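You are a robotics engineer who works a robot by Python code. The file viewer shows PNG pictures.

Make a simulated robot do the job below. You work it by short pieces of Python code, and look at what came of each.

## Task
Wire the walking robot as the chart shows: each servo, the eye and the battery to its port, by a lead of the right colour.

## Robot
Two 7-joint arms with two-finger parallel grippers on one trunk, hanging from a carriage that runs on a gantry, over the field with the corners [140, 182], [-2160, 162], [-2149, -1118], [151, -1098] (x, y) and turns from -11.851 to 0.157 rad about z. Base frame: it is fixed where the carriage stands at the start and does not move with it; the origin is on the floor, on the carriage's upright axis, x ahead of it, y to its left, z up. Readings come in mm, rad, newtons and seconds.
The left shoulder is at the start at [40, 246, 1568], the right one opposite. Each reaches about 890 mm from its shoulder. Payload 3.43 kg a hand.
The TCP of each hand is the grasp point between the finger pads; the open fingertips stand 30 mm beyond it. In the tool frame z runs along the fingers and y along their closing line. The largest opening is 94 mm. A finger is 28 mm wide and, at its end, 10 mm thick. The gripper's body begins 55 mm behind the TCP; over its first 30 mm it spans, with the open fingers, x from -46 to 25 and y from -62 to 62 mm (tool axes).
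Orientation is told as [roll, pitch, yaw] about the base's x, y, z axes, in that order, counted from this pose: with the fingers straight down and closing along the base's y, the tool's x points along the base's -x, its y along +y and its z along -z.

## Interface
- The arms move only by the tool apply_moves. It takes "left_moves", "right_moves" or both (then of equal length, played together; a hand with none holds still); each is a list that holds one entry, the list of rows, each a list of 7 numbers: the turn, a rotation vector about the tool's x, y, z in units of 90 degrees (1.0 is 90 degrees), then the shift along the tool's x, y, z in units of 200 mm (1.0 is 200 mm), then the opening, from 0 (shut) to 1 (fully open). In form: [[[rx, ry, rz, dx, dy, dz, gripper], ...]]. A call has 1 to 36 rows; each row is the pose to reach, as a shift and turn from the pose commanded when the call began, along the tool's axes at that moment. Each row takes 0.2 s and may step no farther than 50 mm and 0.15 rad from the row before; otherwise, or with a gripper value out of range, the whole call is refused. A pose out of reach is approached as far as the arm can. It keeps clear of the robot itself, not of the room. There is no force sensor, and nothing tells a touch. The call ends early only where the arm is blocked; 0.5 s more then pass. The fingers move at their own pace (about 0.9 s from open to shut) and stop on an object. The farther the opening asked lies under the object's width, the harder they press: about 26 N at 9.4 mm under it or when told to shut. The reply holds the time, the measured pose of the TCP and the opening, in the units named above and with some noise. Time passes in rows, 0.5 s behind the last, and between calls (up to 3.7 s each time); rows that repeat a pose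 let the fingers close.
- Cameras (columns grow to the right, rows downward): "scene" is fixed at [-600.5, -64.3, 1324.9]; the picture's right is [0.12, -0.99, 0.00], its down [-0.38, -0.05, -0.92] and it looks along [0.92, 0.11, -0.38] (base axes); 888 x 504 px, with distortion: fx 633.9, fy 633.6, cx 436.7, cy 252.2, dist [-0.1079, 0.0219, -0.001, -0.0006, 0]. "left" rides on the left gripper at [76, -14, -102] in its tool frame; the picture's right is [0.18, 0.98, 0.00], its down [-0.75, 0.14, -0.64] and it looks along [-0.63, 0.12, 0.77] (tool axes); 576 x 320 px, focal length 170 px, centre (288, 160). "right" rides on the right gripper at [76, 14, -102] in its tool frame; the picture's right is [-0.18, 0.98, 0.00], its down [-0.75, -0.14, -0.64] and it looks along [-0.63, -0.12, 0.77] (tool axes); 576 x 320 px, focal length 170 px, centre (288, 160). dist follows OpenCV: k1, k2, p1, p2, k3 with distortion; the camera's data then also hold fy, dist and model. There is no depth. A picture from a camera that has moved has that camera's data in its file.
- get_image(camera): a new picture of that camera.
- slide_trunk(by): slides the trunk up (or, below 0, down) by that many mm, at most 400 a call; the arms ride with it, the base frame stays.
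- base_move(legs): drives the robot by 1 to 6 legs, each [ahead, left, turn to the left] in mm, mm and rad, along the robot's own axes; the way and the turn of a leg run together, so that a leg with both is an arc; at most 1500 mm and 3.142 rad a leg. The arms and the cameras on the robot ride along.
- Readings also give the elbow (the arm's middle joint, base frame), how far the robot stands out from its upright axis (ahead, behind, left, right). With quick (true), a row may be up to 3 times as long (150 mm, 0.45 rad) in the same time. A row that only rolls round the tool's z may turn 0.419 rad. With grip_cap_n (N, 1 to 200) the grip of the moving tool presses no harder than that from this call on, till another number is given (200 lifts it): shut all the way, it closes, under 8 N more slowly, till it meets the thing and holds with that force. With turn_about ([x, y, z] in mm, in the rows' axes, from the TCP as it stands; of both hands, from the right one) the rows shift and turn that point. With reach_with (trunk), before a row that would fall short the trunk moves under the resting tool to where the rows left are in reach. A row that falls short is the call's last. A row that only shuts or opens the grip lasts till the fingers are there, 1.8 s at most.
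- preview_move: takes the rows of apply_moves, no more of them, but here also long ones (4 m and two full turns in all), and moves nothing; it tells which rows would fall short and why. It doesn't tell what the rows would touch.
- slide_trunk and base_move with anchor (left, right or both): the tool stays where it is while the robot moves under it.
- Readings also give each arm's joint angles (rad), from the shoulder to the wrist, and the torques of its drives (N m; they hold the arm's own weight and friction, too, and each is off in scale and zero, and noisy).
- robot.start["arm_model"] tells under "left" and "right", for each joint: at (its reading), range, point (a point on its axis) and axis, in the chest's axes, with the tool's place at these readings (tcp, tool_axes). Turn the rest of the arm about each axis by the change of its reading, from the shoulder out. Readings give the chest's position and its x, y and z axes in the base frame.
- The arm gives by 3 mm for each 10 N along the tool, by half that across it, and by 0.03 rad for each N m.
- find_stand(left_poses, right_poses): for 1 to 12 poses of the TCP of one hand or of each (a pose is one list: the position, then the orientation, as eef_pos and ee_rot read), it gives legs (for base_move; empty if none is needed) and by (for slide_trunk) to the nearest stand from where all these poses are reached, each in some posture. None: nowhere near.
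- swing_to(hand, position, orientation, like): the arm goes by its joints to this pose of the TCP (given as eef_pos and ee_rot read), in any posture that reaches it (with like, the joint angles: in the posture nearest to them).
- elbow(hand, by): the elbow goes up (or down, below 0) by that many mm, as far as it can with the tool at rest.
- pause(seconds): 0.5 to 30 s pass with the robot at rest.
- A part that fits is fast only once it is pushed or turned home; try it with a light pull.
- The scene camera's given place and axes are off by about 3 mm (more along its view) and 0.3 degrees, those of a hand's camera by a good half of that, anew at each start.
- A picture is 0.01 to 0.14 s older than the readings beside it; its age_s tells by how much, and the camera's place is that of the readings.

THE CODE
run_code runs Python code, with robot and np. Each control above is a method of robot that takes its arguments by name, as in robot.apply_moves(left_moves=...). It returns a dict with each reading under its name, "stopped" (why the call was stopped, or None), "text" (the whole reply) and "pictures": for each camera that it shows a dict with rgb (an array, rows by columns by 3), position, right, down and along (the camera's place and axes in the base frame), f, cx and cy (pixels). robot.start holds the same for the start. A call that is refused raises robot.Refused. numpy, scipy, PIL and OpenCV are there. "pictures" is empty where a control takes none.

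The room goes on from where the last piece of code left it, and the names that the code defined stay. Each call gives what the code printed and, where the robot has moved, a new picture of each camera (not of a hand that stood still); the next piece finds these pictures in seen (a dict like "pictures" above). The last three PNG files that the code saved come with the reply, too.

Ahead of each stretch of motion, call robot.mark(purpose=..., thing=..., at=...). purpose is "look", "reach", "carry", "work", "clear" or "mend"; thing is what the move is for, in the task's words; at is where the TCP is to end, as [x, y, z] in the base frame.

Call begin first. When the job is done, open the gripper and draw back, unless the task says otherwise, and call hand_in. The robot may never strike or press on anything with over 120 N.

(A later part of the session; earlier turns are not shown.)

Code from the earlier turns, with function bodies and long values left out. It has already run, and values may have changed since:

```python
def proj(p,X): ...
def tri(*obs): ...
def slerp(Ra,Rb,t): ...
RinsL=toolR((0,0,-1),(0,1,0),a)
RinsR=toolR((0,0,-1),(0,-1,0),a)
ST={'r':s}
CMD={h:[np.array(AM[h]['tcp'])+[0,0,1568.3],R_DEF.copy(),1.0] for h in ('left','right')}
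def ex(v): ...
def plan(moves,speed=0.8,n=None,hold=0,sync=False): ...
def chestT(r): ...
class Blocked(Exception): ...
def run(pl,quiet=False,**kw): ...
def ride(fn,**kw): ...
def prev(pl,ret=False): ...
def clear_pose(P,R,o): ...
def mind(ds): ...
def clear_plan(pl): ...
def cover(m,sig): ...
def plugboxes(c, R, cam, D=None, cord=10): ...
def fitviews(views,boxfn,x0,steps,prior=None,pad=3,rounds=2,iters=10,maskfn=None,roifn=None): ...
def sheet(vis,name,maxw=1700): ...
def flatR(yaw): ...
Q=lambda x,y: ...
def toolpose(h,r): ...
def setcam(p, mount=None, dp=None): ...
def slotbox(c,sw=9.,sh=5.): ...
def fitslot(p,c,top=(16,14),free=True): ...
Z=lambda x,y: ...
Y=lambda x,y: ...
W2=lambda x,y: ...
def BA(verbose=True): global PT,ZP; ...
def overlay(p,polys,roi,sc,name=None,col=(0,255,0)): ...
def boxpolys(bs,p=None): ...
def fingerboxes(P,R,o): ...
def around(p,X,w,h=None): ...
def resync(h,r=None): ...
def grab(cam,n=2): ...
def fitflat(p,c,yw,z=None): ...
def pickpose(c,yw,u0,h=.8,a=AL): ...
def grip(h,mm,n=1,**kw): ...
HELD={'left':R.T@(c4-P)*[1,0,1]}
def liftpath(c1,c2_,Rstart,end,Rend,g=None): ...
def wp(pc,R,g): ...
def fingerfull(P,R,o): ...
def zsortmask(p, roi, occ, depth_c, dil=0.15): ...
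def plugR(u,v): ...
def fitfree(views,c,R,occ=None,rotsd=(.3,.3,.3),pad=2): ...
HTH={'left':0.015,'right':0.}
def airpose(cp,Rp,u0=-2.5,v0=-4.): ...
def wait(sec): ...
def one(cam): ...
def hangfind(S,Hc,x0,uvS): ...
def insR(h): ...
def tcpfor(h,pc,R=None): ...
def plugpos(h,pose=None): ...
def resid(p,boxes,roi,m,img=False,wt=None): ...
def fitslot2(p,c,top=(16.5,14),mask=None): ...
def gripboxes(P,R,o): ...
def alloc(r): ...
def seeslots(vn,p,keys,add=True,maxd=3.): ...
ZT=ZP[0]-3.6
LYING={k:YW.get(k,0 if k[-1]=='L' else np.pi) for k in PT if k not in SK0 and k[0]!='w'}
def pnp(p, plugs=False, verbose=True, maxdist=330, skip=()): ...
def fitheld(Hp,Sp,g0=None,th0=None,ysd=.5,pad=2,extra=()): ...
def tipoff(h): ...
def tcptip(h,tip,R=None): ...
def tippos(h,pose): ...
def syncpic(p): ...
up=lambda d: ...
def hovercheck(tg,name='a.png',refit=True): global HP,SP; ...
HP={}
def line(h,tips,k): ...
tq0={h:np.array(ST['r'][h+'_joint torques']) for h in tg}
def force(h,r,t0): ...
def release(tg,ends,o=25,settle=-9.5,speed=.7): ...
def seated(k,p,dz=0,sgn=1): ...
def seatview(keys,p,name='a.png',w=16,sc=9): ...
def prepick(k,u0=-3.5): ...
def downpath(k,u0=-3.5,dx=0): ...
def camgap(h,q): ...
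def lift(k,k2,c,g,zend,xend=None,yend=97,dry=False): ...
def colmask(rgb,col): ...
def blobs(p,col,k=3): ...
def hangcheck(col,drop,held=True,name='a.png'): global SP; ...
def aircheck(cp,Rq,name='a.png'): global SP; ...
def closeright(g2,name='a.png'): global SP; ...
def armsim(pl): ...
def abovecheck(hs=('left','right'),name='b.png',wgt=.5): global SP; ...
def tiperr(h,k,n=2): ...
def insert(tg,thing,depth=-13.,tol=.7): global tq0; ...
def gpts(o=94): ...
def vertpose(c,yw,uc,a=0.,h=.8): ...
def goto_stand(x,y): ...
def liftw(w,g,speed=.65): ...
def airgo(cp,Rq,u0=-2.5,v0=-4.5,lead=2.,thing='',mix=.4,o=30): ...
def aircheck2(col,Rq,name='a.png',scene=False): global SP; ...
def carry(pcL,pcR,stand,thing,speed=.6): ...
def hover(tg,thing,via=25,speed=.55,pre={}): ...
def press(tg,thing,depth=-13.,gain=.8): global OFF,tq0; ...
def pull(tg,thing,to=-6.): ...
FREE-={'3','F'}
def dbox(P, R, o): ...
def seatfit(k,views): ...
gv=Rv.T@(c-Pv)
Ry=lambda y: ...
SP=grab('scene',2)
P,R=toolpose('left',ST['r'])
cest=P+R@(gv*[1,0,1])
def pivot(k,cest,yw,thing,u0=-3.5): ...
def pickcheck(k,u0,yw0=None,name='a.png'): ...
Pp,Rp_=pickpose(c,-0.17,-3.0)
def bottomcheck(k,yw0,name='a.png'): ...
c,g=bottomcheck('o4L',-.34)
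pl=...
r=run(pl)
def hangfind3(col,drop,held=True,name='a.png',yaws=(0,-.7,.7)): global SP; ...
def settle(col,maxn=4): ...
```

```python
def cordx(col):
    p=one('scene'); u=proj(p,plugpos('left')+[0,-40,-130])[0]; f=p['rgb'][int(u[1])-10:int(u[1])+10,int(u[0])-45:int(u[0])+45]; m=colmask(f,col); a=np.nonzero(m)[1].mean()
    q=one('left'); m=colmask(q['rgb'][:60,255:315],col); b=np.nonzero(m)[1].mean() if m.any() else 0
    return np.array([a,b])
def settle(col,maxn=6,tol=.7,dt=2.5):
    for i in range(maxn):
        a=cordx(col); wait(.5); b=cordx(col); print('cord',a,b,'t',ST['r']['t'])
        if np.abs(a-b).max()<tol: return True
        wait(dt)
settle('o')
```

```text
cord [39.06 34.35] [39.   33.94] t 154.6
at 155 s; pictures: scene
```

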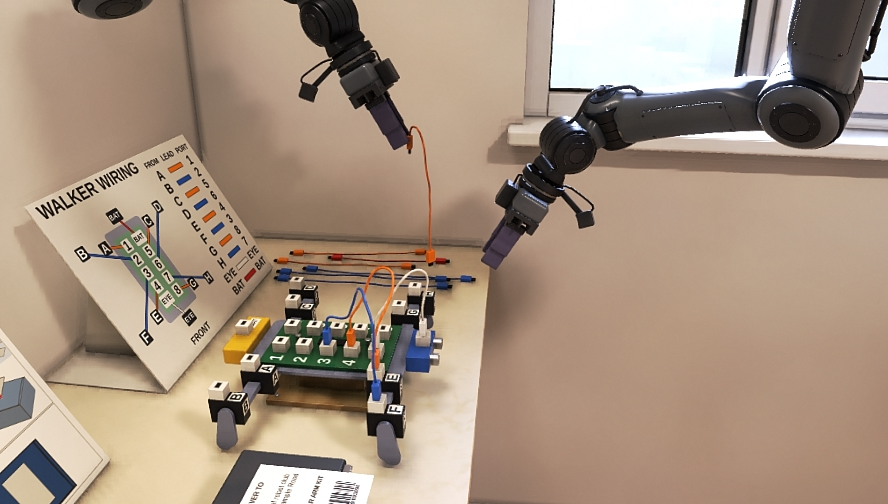

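```python
cp,Rq=hangfind3('o',190,held=False,yaws=(-.9,),name='b.png')
Rq=slerp(Rq,plugR((0,0,-1),Rq[:,2]),.5)
cp,Rq=airgo(cp,Rq,thing='orange lead, second plug',mix=.12,lead=0.,o=32,u0=-3,v0=-3.5)
cp,Rq2,g2=aircheck2('o',Rq)
```

```text
try -0.9 8.7 [354.99  63.69 913.03] yaw -0.88 u [ 0.05 -0.02 -1.  ]
{'right': {'table': 81, 'wallx': 247, 'wally': 483, 'sill': 175, 'walker': 17, 'chart': 312}} {'right': ([0.36, 0.05, -1.13, 1.28, -0.21, -0.88, 0.58], [97.0, -320.0, 1191.0], 147)} every row is in reach
right [339.2  49.1 933.5] err [-1.28 -0.44 -0.99] rot err [-3.  3. -1.] open 33.4 q [0.36, 0.049, -1.124, 1.281, -0.211, -0.888, 0.579] el [93.8, -318.4, 1189.6]
t 158.0 chest [-75.5, -84.1, 1504.0] stopped None
[351.96  65.59 913.43] [array([ 0.1, -0. ]), array([0. , 0.1])] [355.57  65.04 913.03]
plug [352.08  64.77 912.84  -0.02  -0.1    0.01] g [-5.66  2.31 28.79] u0 -3.1 v0 -4.2 rot in hand [ 0.01 -0.02 -0.01] [0.09 0.09 0.1  0.01 0.01 0.  ]
at 158 s; pictures: scene, right, b.png, a.png
```

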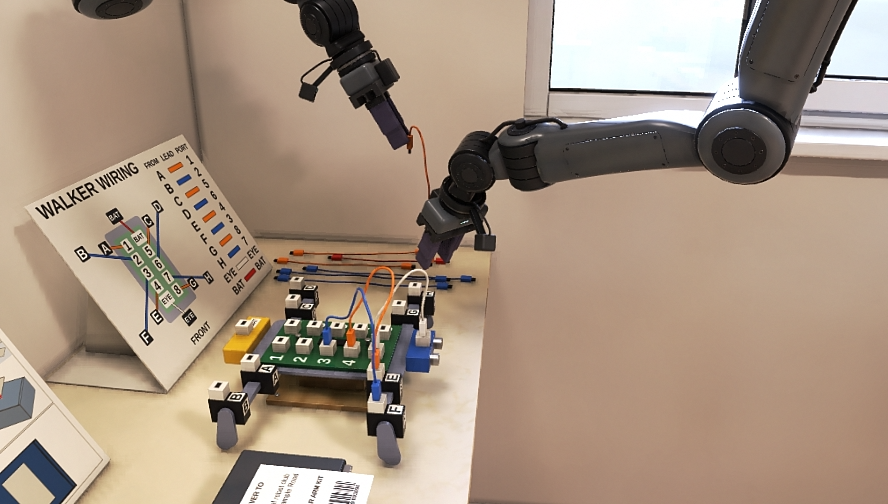

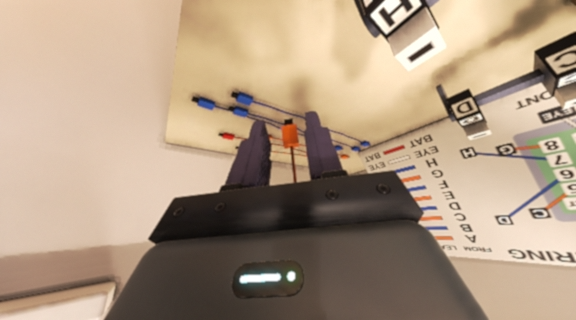

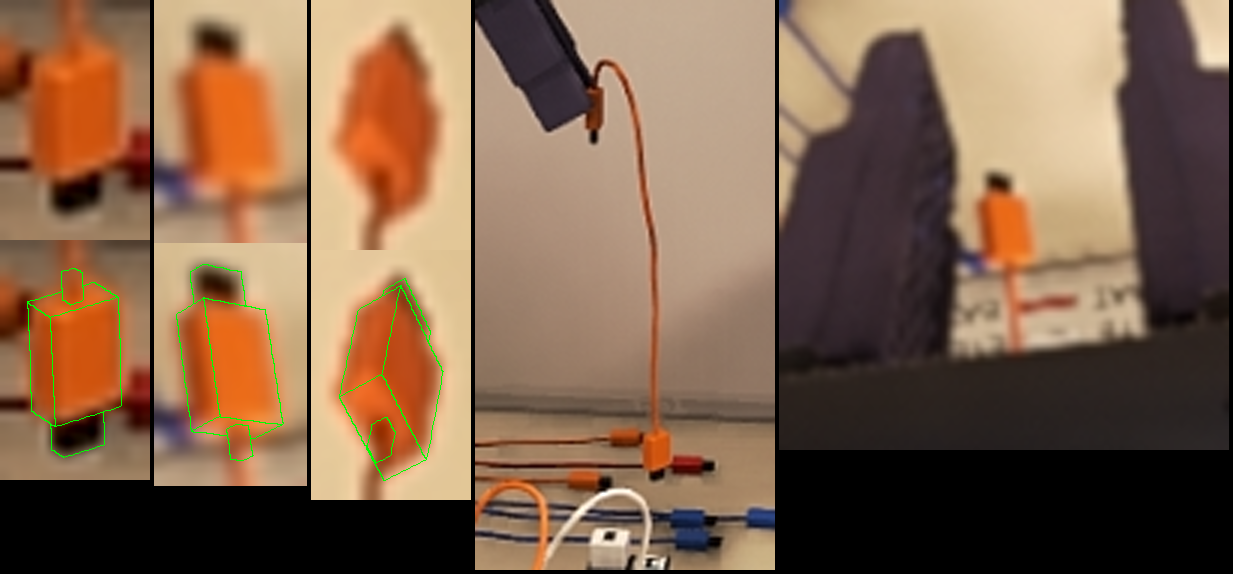

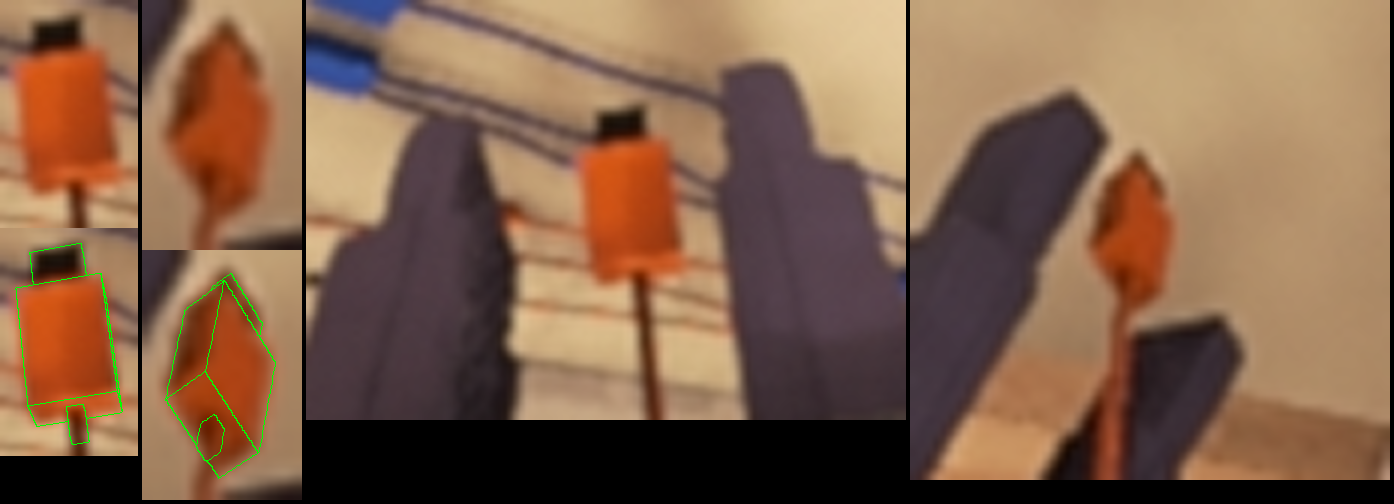

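```python
r=grip('right',0); print(r['right_opening']); assert 12<r['right_opening']<14
HELD['right']=g2*[1,0,1]; HTH['right']=-.01
r=carry((148,125,985),(200,60,985),(-215,-55),'orange lead to servo G and port 8')
abovecheck(name='a.png',wgt=.6)
```

```text
13.1
{'left': {'table': 154, 'wallx': 217, 'wally': 318, 'sill': 244, 'walker': 63, 'chart': 210}, 'right': {'table': 82, 'wallx': 237, 'wally': 484, 'sill': 166, 'walker': 46, 'chart': 324}} {'left': ([0.48, 0.98, -1.02, 1.8, -0.97, -0.13, 0.45], [76.0, 429.0, 1325.0], 179), 'right': ([0.53, 0.11, -0.87, 1.32, -1.15, -0.69, 0.45], [153.0, -342.0, 1221.0], 147)} every row is in reach
left [ 287.7  121.3 1008.5] err [ 0.51 -0.39  1.09] rot err [ 2.  1. -5.] open 13.1 q [0.492, 0.986, -1.033, 1.801, -0.965, -0.126, 0.456] el [75.7, 429.6, 1328.2]
right [ 339.6   11.  1007.3] err [-0.05 -0.83  0.01] rot err [-2. -0.  1.] open 13.1 q [0.531, 0.105, -0.871, 1.319, -1.154, -0.691, 0.454] el [152.9, -342.2, 1221.7]
t 161.6 chest [-75.4, -84.1, 1504.2] stopped None
left side will reach y 540.0
left [ 145.9  151.4 1009.3] err [1.12 0.12 2.89] rot err [ 2.  1. -3.] open 13.1 q [0.492, 0.986, -1.033, 1.801, -0.967, -0.126, 0.456] el [-64.4, 460.1, 1325.1]
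right [ 197.    40.  1006.9] err [-0.09 -1.35  0.61] rot err [-2. -0.  1.] open 13.1 q [0.529, 0.105, -0.871, 1.323, -1.152, -0.693, 0.454] el [9.1, -311.5, 1221.1]
t 163.2 chest [-218.1, -54.0, 1503.2] stopped None
[[1.0, -0.0011, -0.0002], [0.0011, 1.0, 0.0001], [0.0002, -0.0001, 1.0]]
left pnp [ 0.57 -0.75  0.07 -0.41 -0.52 -0.93] [] ['H', '6', 'G', '8', '7']
left held [-10.    -0.01  31.49] th 0.003 tip [-1.36 -0.01 46.36] sd [0.15 0.16 0.17 0.01] 10.8
   tip change [ 0.47 -0.11 -0.88]
right pnp [ 0.71  0.26  0.86  0.37 -0.26 -0.13] [] ['H', 'G', '8', '7']
right held [-4.87  0.32 28.41] th -0.05 tip [ 2.97  0.32 43.71] sd [0.19 0.12 0.25 0.02] 13.2
   tip change [ 0.18  0.32 -0.05]
at 163 s; pictures: scene, right, left, a.png
```

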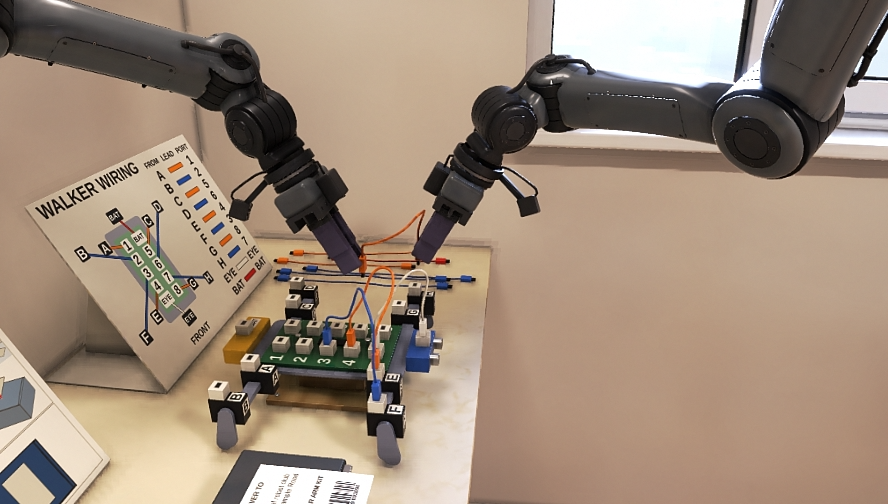

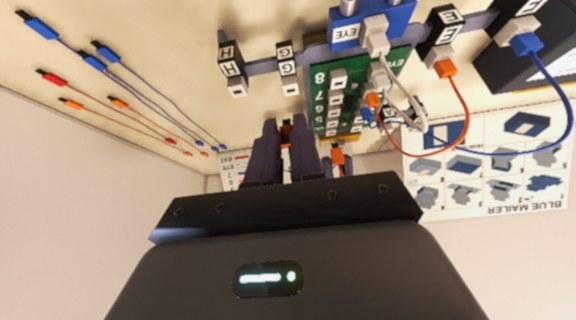

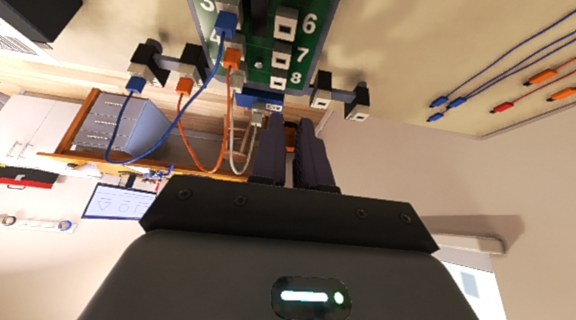

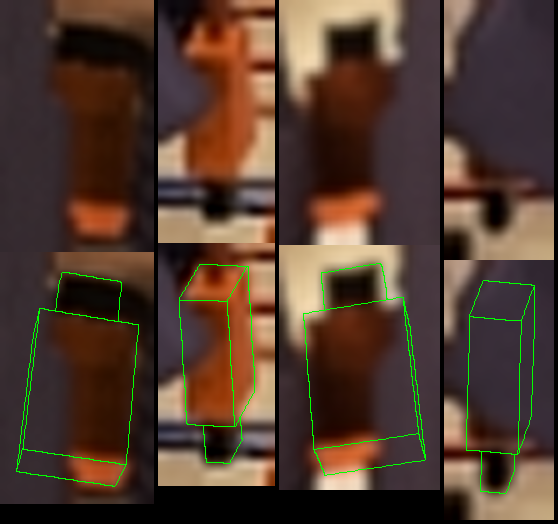

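```python
tg={'left':'8','right':'G'}
hover(tg,'orange lead to servo G and port 8',via=22,speed=.45);
```

```text
{'left': ([0.43, 0.87, -1.1, 1.68, -0.85, -0.19, 0.36], [-65.0, 433.0, 1291.0], 177), 'right': ([0.53, 0.03, -0.96, 1.13, -0.96, -0.66, 0.3], [9.0, -283.0, 1219.0], 154)} every row is in reach
left [130.7 124.4 945. ] err [-0.16  0.45 -1.11] rot err [3. 2. 1.] open 13.1 q [0.428, 0.871, -1.091, 1.674, -0.857, -0.19, 0.36] el [-63.6, 433.0, 1293.3]
right [191.1  69.6 955. ] err [-0.28  0.16  0.45] rot err [-2. -1. -1.] open 13.1 q [0.529, 0.024, -0.963, 1.124, -0.96, -0.658, 0.3] el [9.2, -282.5, 1221.4]
t 165.3 chest [-218.5, -53.9, 1503.2] stopped None
left pnp [-0.   -0.88  0.75 -0.03  0.14 -0.25] [] ['H', '6', 'G', '8', '7']
left 8 tip-slot [-0.26  0.2   5.87] rot err [3. 1. 1.] open 13.1
right pnp [ 0.7  -0.91  0.35 -0.24 -0.36  0.01] [('H', [-0.4, 0.0])] ['H', 'G', '8']
right G tip-slot [-0.04 -0.23  6.49] rot err [-1. -1. -0.] open 13.1
at 165 s; pictures: scene, right, left, a.png
```

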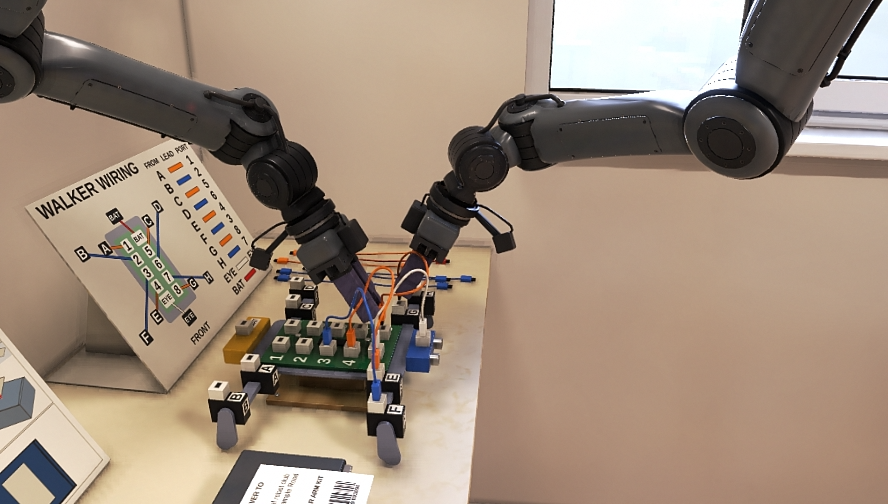

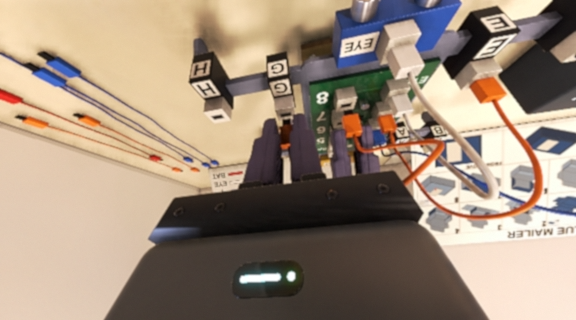

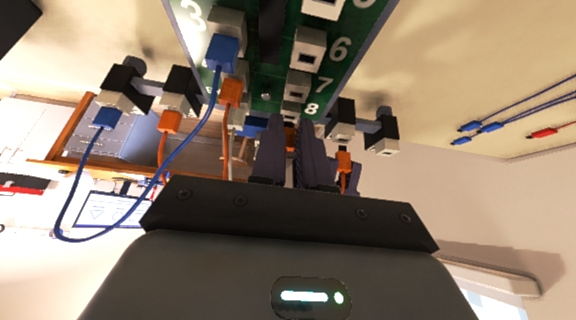

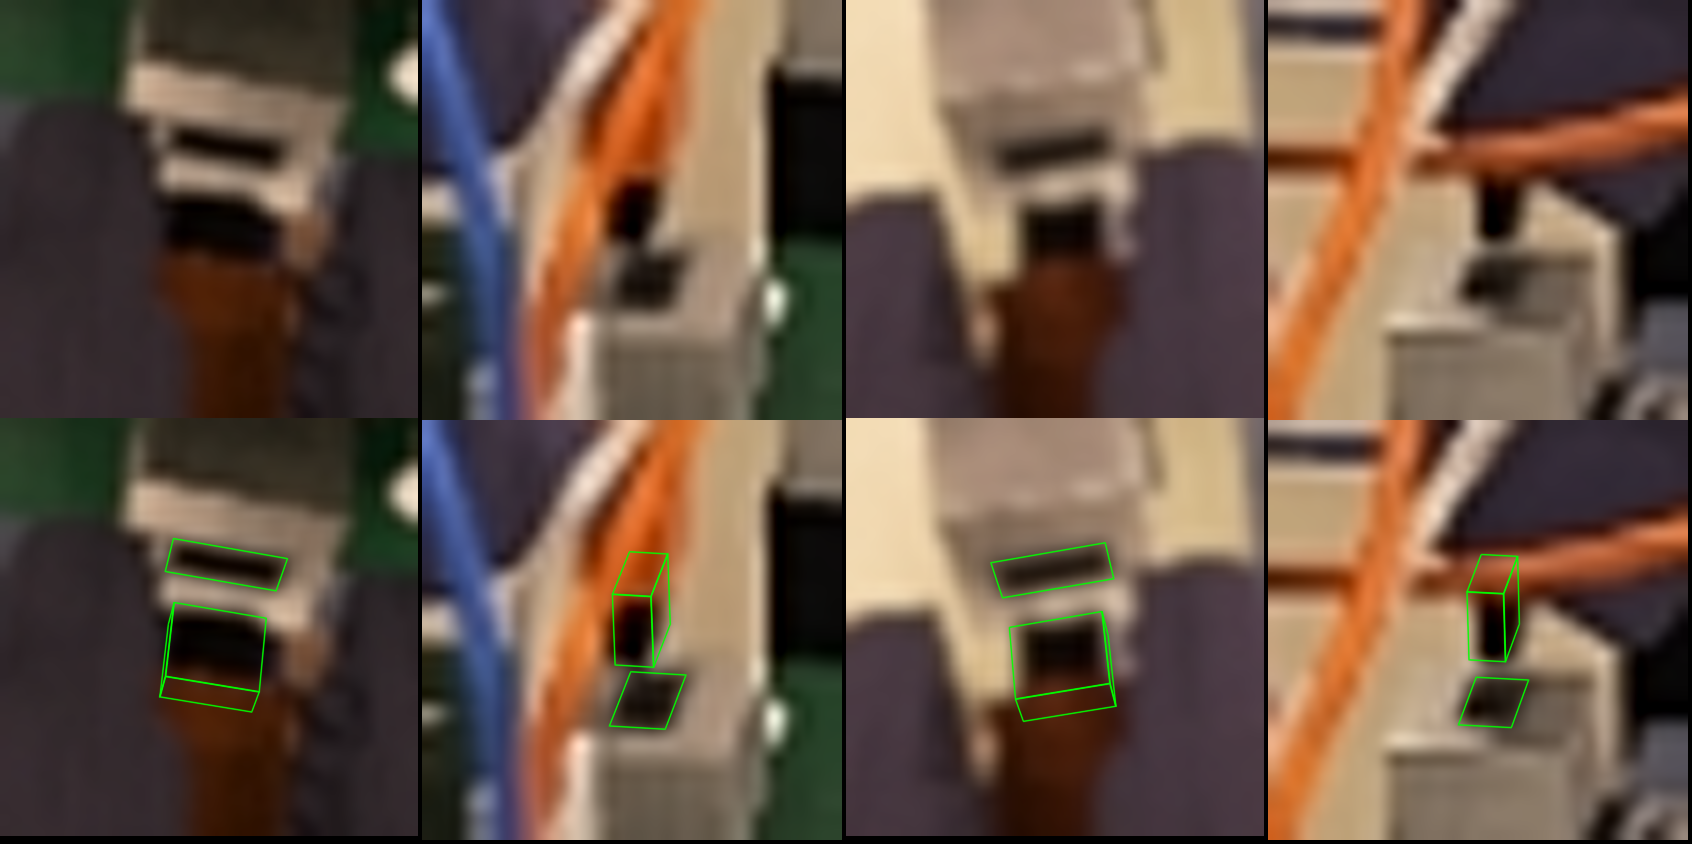

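```python
def press(tg,thing,depth={'left':-13.3,'right':-14.},gain=.8):
    global tq0,OFF
    OFF={}
    for h,k in tg.items():
        e=tiperr(h,k); syncpic(HP[h]); OFF[h]=e*[1,1,0]*(1-gain)+(EXTRA.get(h,0))
        if np.abs(e[:2]).max()>1.6: raise Blocked('off line')
    h0=list(tg)[0]; robot.mark(purpose='work',thing=thing,at=tcptip(h0,PT[tg[h0]]+up(-8))[0].tolist())
    tq0={h:np.array(ST['r'][h+'_joint torques']) for h in tg}
    r=run({h:line(h,[OFF[h]+up(z) for z in (3.5,1.5,-1,-4,-7.5,-11,depth[h])],k) for h,k in tg.items()},quiet=True)
    fs={h:force(h,r,tq0[h]) for h in tg}; print('forces',fs); es=hovercheck(tg)
    return all(es[h][2]<-7.3 and fs[h][2]>10.5 for h in tg)
EXTRA={}
ok=press(tg,'orange lead: press plugs into servo G and port 8')
if ok: print('holds',pull(tg,'orange lead: light pull on both plugs'))
```

```text
left 8 tip [-0.27  0.2   5.87] 5 marks
right G tip [-0.04 -0.23  6.49] 3 marks
forces {'left': array([-6.  ,  3.2 , 17.39]), 'right': array([-2.2 , -5.8 , 15.69])}
left pnp [ 0.62 -1.15  0.16  0.21 -0.07  0.01] [] ['H', '5', '6']
left 8 tip-slot [ 0.59 -0.46 -7.88] rot err [-17.   6.  -7.] open 13.1
right pnp [ 0.91  0.17  1.03  0.05 -0.43  0.03] [] ['H']
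right G tip-slot [ 0.67  0.79 -8.35] rot err [7. 0. 2.] open 13.1
left 8 tip [ 0.65 -0.41 -7.93] 3 marks
   pull force [-0.14 -1.74 -8.81]
right G tip [ 0.57  0.43 -8.04] 1 marks
   pull force [ 3.32  1.71 -3.56]
holds True
at 168 s; pictures: scene, right, left, a.png
```

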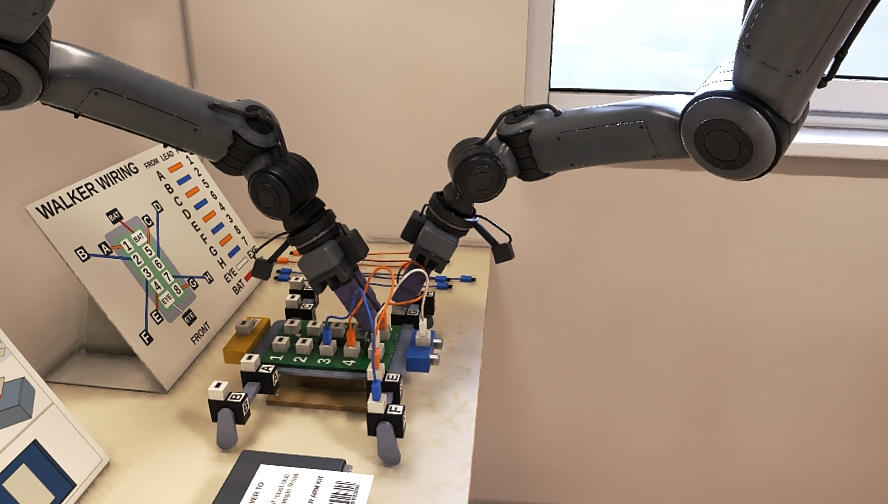

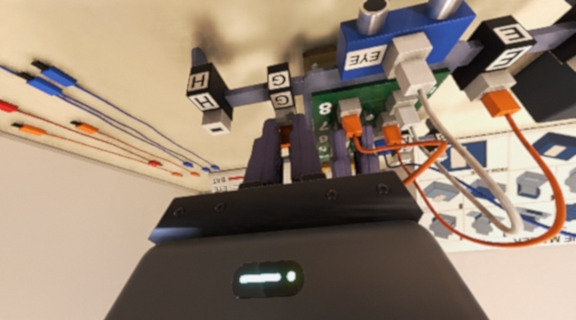

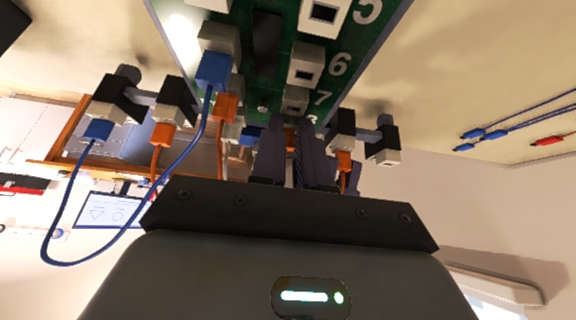

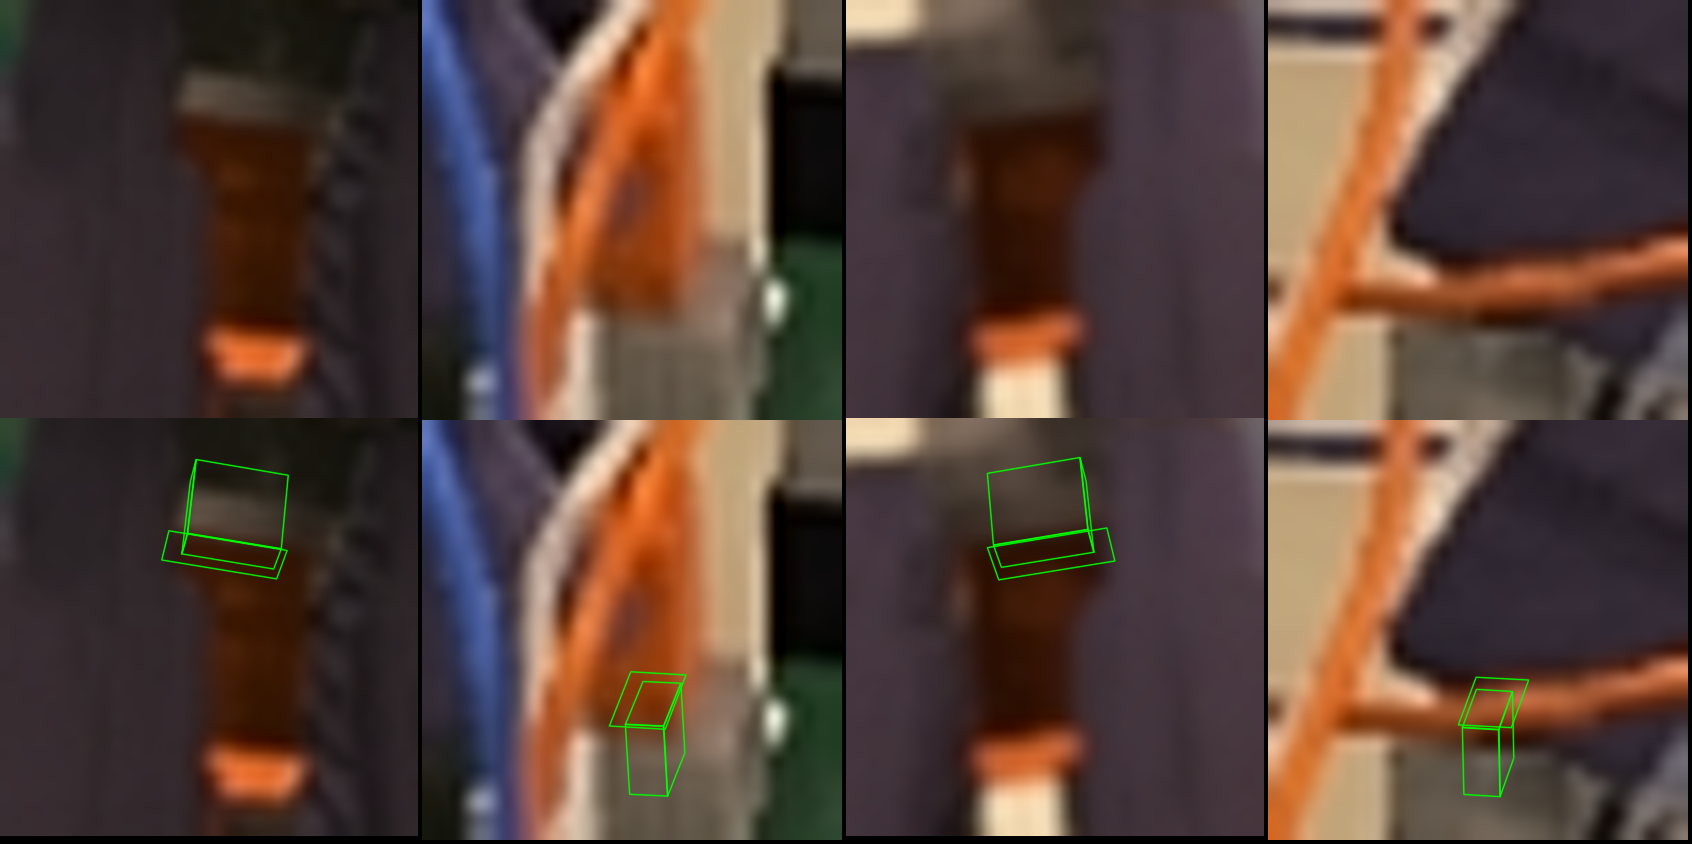

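```python
robot.mark(purpose='clear',thing='orange lead',at=[165,215,1010])
r=release(tg,{'left':[((165,215,1010),RinsL,28)],'right':[((215,-50,1010),RinsR,30)]}); FREE-={'8','G'}; print(r['stands out'])
SA=grab('scene',3); Lp=grab('left',2); pnp(Lp); Rq_=grab('right',2)
sheet([overlay(SA,[],(290,240,470,400),5),overlay(Lp,[],(150,20,400,200),3.5),overlay(Rq_,[],(220,60,470,200),3.5)],'a.png')
```

```text
left [ 164.5  214.3 1009.7] err [-0.5 -0.7 -0.3] rot err [-8. -7. -1.] open 29.0 q [0.506, 1.054, -0.995, 1.695, -1.0, 0.0, 0.344] el [-70.3, 475.4, 1344.9]
right [ 214.   -50.2 1010.9] err [-1.  -0.2  0.9] rot err [-2. -3. -1.] open 29.0 q [0.504, 0.288, -0.778, 1.429, -1.241, -0.586, 0.442] el [-1.8, -377.2, 1224.6]
t 171.1 chest [-219.0, -54.7, 1504.4] stopped None
[508.0, 94.0, 607.0, 404.0]
left pnp [ 0.94 -0.13 -0.05 -0.35 -0.6  -1.  ] [] ['C', '5', 'BAT', '6', '1', 'D', '7', '2']
at 171 s; pictures: scene, right, left, a.png
```

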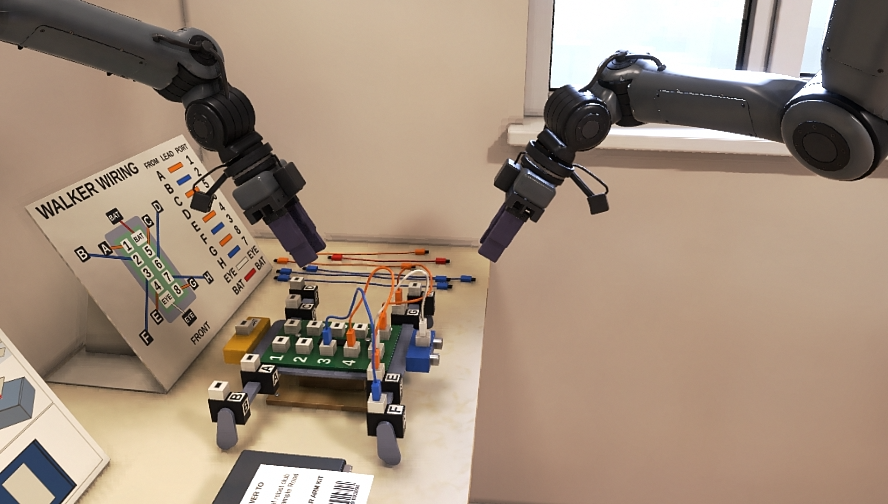

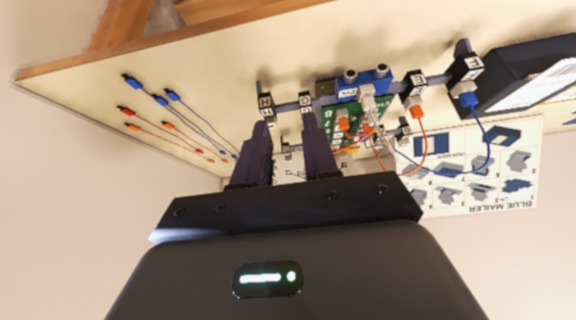

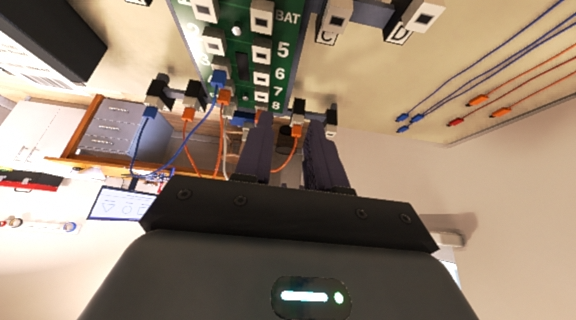

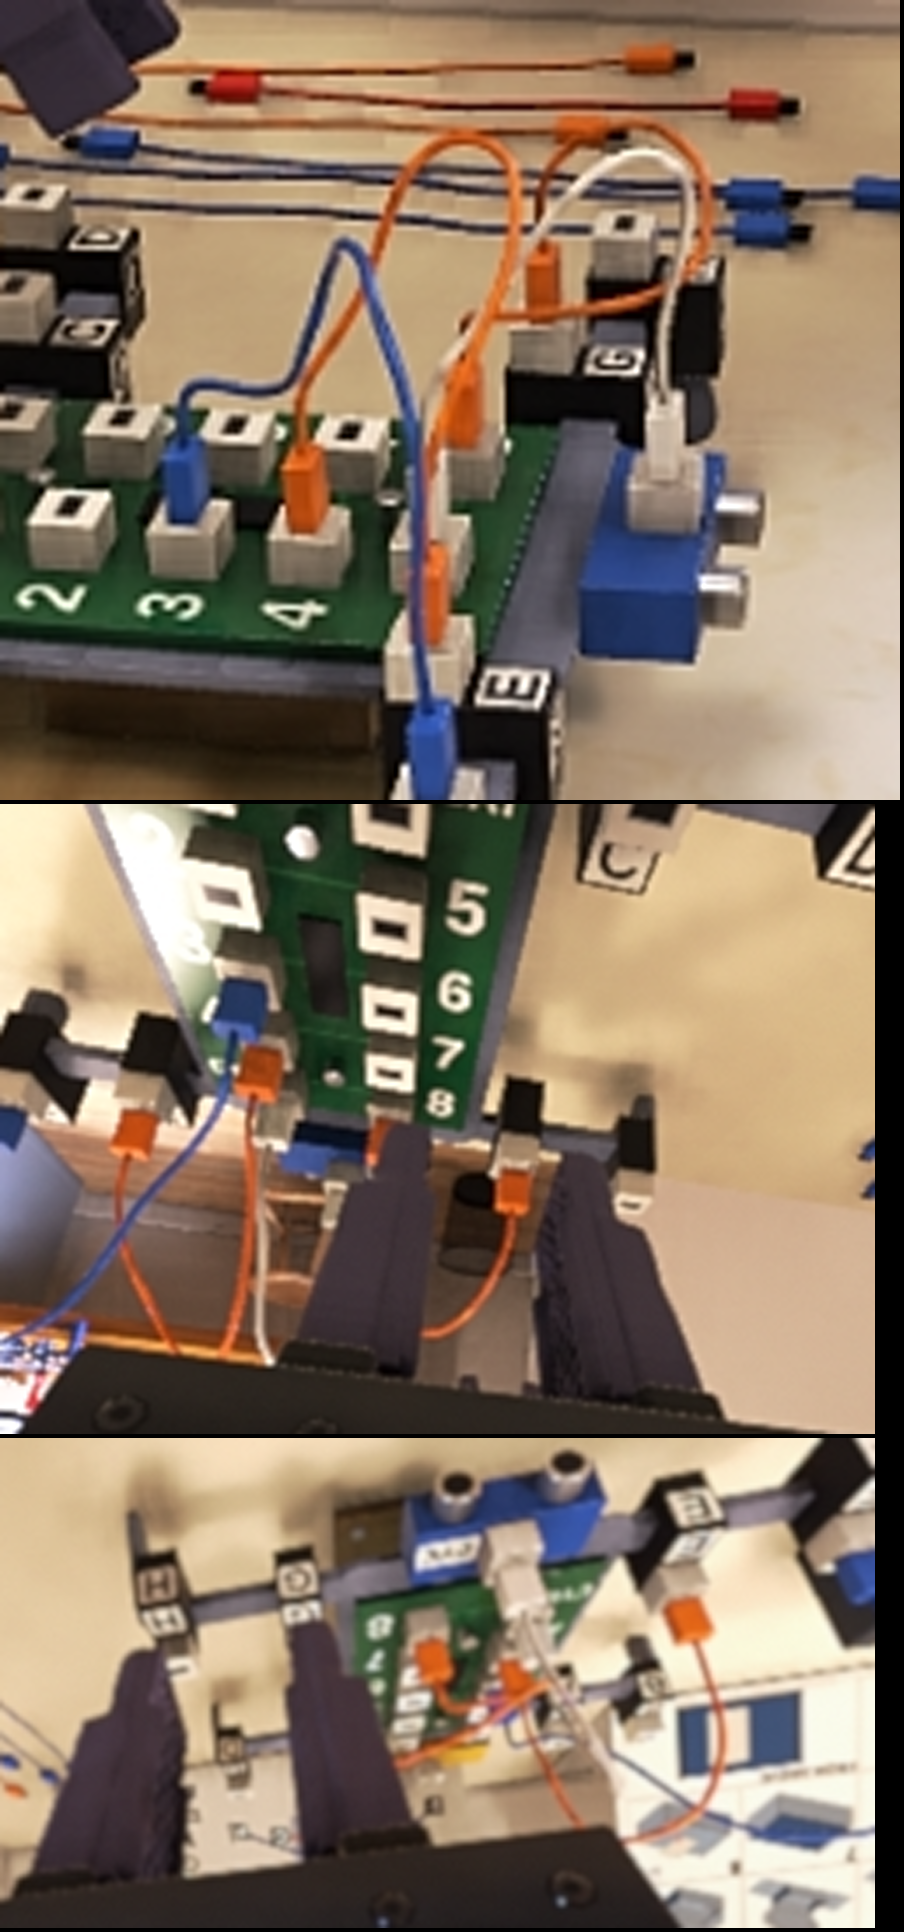

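```python
def downpath(k,u0=-3.5,dx=0,o=25):
    Pf,Rf=pickpose(PT[k],LYING[k],u0); R=slerp(Rf,RinsL,.07); P=Pf+[0,-5,38]; x=P[0]+dx; y=PT[k][1]
    return [((x,min(y-50,255),965),slerp(Rf,RinsL,.85),o+3),((x-dx*.5,min(y-32,305),920),slerp(Rf,RinsL,.45),o),(P,R,o)]
def fetch(k,stand,thing,u0=-3.5,o=25,rwait=None,pre=[]):
    robot.mark(purpose='reach',thing=thing,at=pickpose(PT[k],LYING[k],u0)[0].tolist())
    if stand: goto_stand(*stand)
    resync('left'); resync('right')
    rw=rwait or (min(PT[k][0],470),-50,950)
    pl=plan({'left':pre+downpath(k,u0,o=o),'right':[(rw,RinsR,32)]},speed=.75); t=prev(pl); a=armsim(pl); cl=clear_plan(pl); print(cl,a,t)
    if 'every row' not in t or 'short' in t or a['left'][2]<78 or min(cl['left'].values())<12 or min(cl['right'].values())<12: raise Blocked('plan')
    run(pl); return pickcheck(k,u0)
Pp,Rp_=fetch('b3L',(40,-70),'blue lead')
```

```text
left [ 423.   198.4 1009.5] err [-0.8  0.4 -1.5] rot err [-8. -7. -1.] open 29.0 q [0.506, 1.054, -0.995, 1.696, -1.0, 0.0, 0.346] el [188.5, 458.4, 1345.6]
right [ 473.2  -66.2 1010.6] err [-0.6  0.8 -0.4] rot err [-2. -3. -0.] open 29.0 q [0.506, 0.288, -0.78, 1.428, -1.243, -0.588, 0.442] el [259.3, -392.8, 1221.9]
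t 173.2 chest [39.8, -71.7, 1505.4] stopped None
[[1.0, -0.0011, 0.0001], [0.0011, 1.0, 0.0], [-0.0001, 0.0, 1.0]]
{'left': {'table': 37, 'wallx': 154, 'wally': 197, 'sill': 260, 'walker': 87, 'chart': 51}, 'right': {'table': 98, 'wallx': 106, 'wally': 608, 'sill': 34, 'walker': 140, 'chart': 422}} {'left': ([0.66, 0.4, -1.4, 0.83, -1.38, -1.3, 0.68], [282.0, 277.0, 1252.0], 121), 'right': ([0.38, 0.29, -0.86, 1.41, -1.03, -0.61, 0.3], [222.0, -391.0, 1205.0], 158)} every row is in reach
left [423.6 324.  884.9] err [-0.8  -0.27 -1.28] rot err [-2.  3.  1.] open 25.0 q [0.649, 0.4, -1.379, 0.833, -1.391, -1.316, 0.677] el [281.4, 282.9, 1248.9]
right [421.5 -49.3 949.4] err [-2.9  0.7 -0.6] rot err [-5.  1.  3.] open 31.1 q [0.379, 0.291, -0.862, 1.419, -1.035, -0.611, 0.304] el [223.5, -393.0, 1204.3]
t 178.0 chest [40.2, -71.8, 1505.4] stopped None
left pnp [-0.75  0.25 -0.41 -0.    0.46  0.26] [] ['o1L', 'o2L']
b3L [424.59 351.25 823.85] 0.013 move [  1.89   4.43 -37.3 ]
at 178 s; pictures: scene, right, left, a.png
```

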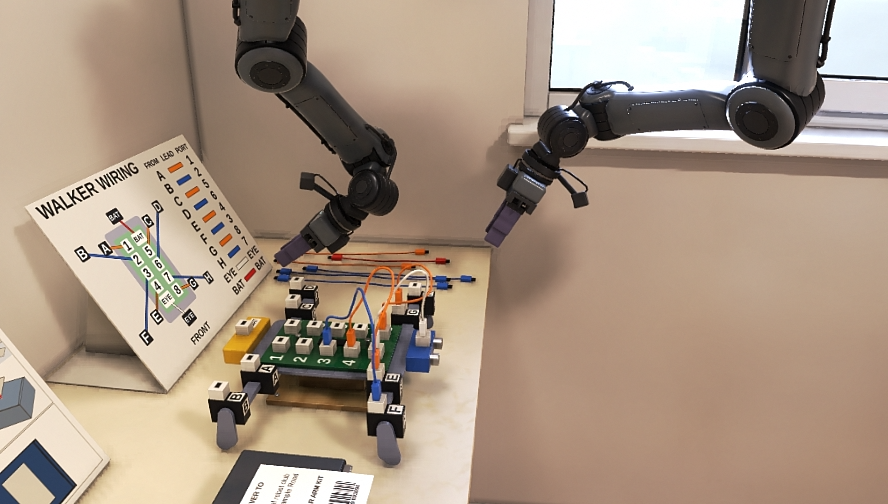

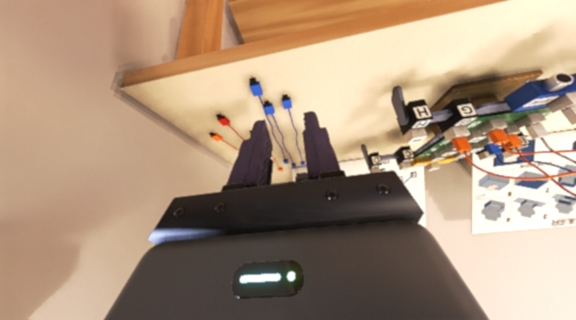

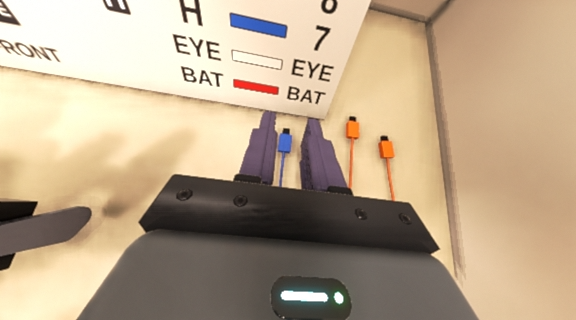

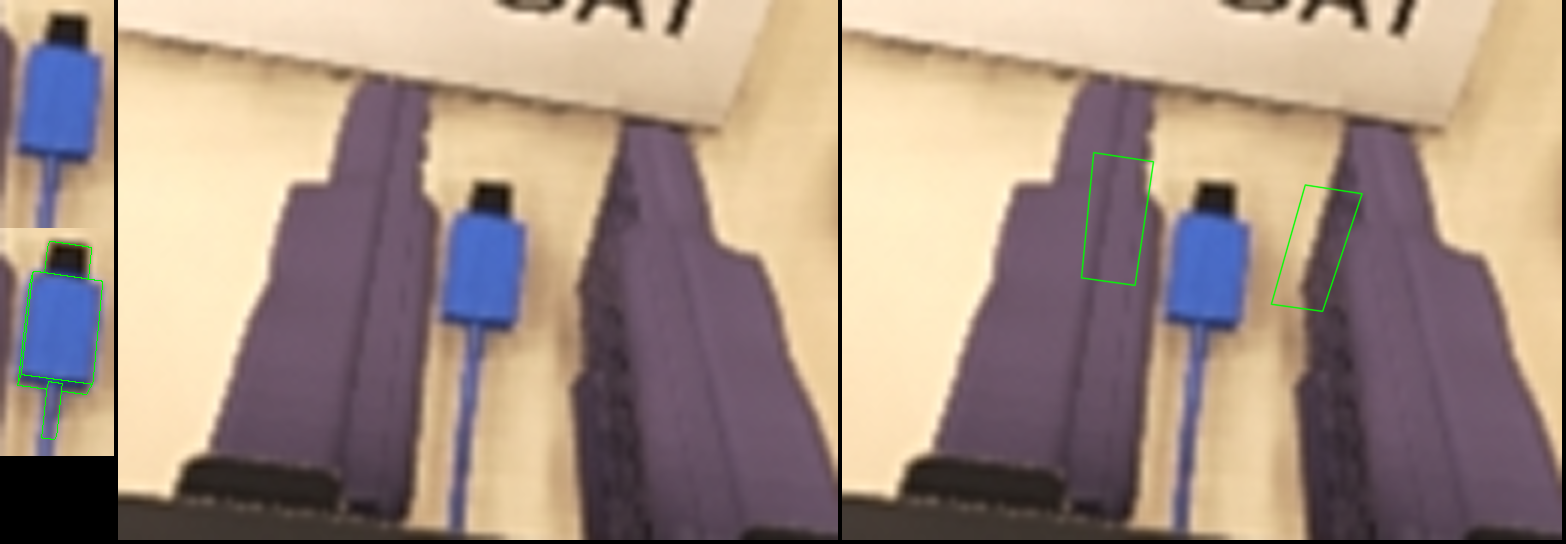

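```python
def goto_stand(x,y):
    c,A=chestT(ST['r']); yaw=np.arctan2(A[1,0],A[0,0]); tr=-yaw if abs(yaw)>.012 else 0.; dw=np.array([x-c[0],y-c[1],0]); d=ex([0,0,yaw+tr/2]).T@dw
    for h in CMD:
        P,R=toolpose(h,ST['r']); cl=mind([clear_pose(P+dw*t,R,ST['r'][h+'_opening']) for t in np.linspace(0,1,8)])
        if min(cl.values())<15: raise Blocked('base move: %s %s'%(h,cl))
    if y+ST['r']['stands out'][2]>577: raise Blocked('wall')
    return ride(robot.base_move,legs=[[float(d[0]),float(d[1]),float(tr)]])
def take(k,Pp,Rp_,thing,o=24,dx=0.):
    syncpic(HP['left']); Pp=Pp+[dx,0,0]
    pl=plan({'left':[(Pp+[0,0,14],Rp_,o),(Pp+up(.6),Rp_,o)]},speed=.33); pl['left'].append((Pp,Rp_,o/94)); t=prev(pl); a=armsim(pl); print(a,t)
    if 'every row' not in t or a['left'][2]<76: raise Blocked(t)
    robot.mark(purpose='reach',thing=thing,at=Pp.tolist()); r=run(pl,quiet=True); print(r['left_joint angles'],r['left_opening'])
    c,g=bottomcheck(k,LYING[k]); r=grip('left',0); print('opening',r['left_opening']); assert 12<r['left_opening']<14; resync('left'); return c,g
def stdlift(c,k2,g,zend,thing,xend=None,yend=95,slow=.62):
    c2_=PT[k2]; LYING.pop(k2,None); xe=c2_[0] if xend is None else xend; y=c[1]; X=lambda t:c[0]+(xe-c[0])*t
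    w=[((X(.02),y-2,845),.05),((X(.1),y-24,884),.4),((X(.3),min(y-60,262),930),.8),((X(.6),min(y-115,200),1000),1),((X(.9),yend+25,zend-55),1),((xe,yend,zend),1)]
    pl=liftw(w,g+[.5,0,.4],speed=slow); cl=clear_plan(pl)['left']
    if min(v for k,v in cl.items() if k!='table')<12: raise Blocked('clearance')
    robot.mark(purpose='carry',thing=thing,at=pl['left'][-1][0].tolist()); return run(pl)
c,g=take('b3L',Pp,Rp_,'blue lead',o=23.5,dx=-1.)
r=stdlift(c,'b3R',g,1154,'blue lead',xend=420)
```

```text
{'left': ([0.64, 0.23, -1.51, 0.49, -1.05, -1.26, 0.42], [283.0, 220.0, 1236.0], 119)} every row is in reach
[0.634, 0.234, -1.487, 0.501, -1.035, -1.293, 0.408] 23.5
c1 height 0.98 u0 -3.8 side 0.68 yaw diff -0.002 g [-9.85  0.68 32.01]
opening 12.7
30 {'left': {'table': 7, 'wallx': 152, 'wally': 183, 'sill': 214, 'walker': 88, 'chart': 34}} {'left': ([0.74, 1.05, -0.87, 2.11, -1.31, -0.02, 0.87], [223.0, 456.0, 1379.0], 119)} every row is in reach
left [ 419.8  123.5 1177.6] err [-0.2   4.2   0.21] rot err [-6.  3.  1.] open 12.7 q [0.794, 1.082, -0.939, 2.115, -1.26, 0.005, 0.871] el [223.3, 462.9, 1390.9]
t 187.2 chest [40.2, -71.7, 1505.9] stopped None
at 187 s; pictures: scene, left, a.png
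```

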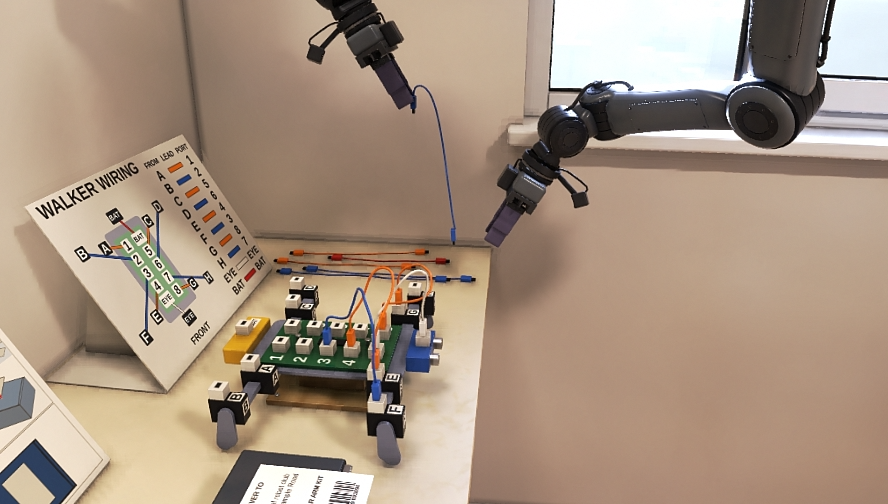

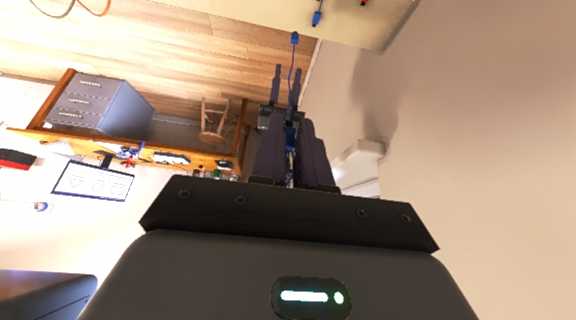

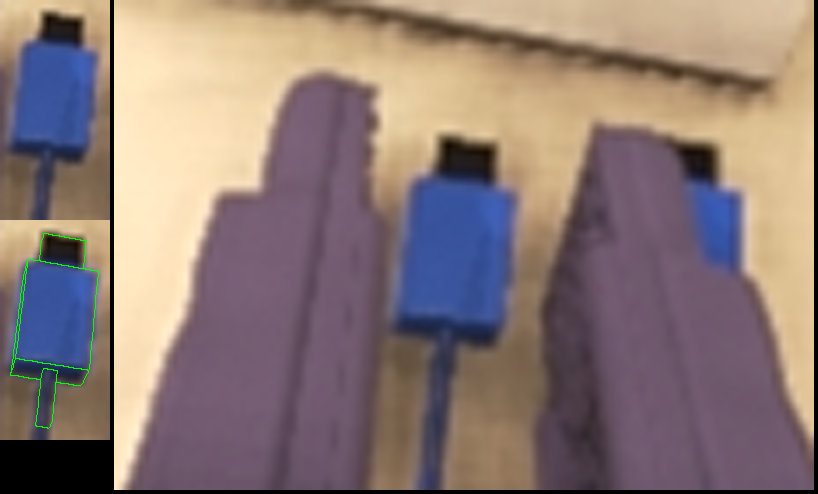

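```python
settle('b',dt=1.5); cp,Rq=hangfind3('b',236,yaws=(0,),name='b.png')
```

```text
cord [44.   45.44] [43.   45.59] t 191.5
cord [  nan 45.64] [  nan 45.67] t 193.7
cord [  nan 45.67] [  nan 45.67] t 195.7
cord [  nan 45.62] [  nan 45.67] t 197.7
cord [  nan 45.67] [  nan 45.82] t 199.7
cord [  nan 45.66] [  nan 45.66] t 201.7
left held [-9.21 -0.01 32.22] th 0.044 tip [ 0.04 -0.01 46.73] sd [0.09 0.15 0.13 0.01] 8.0
  try 0 8.9 [421.52  57.77 919.59] yaw 0.09 u [-0.02 -0.01 -1.  ]
at 203 s; pictures: scene, b.png
```

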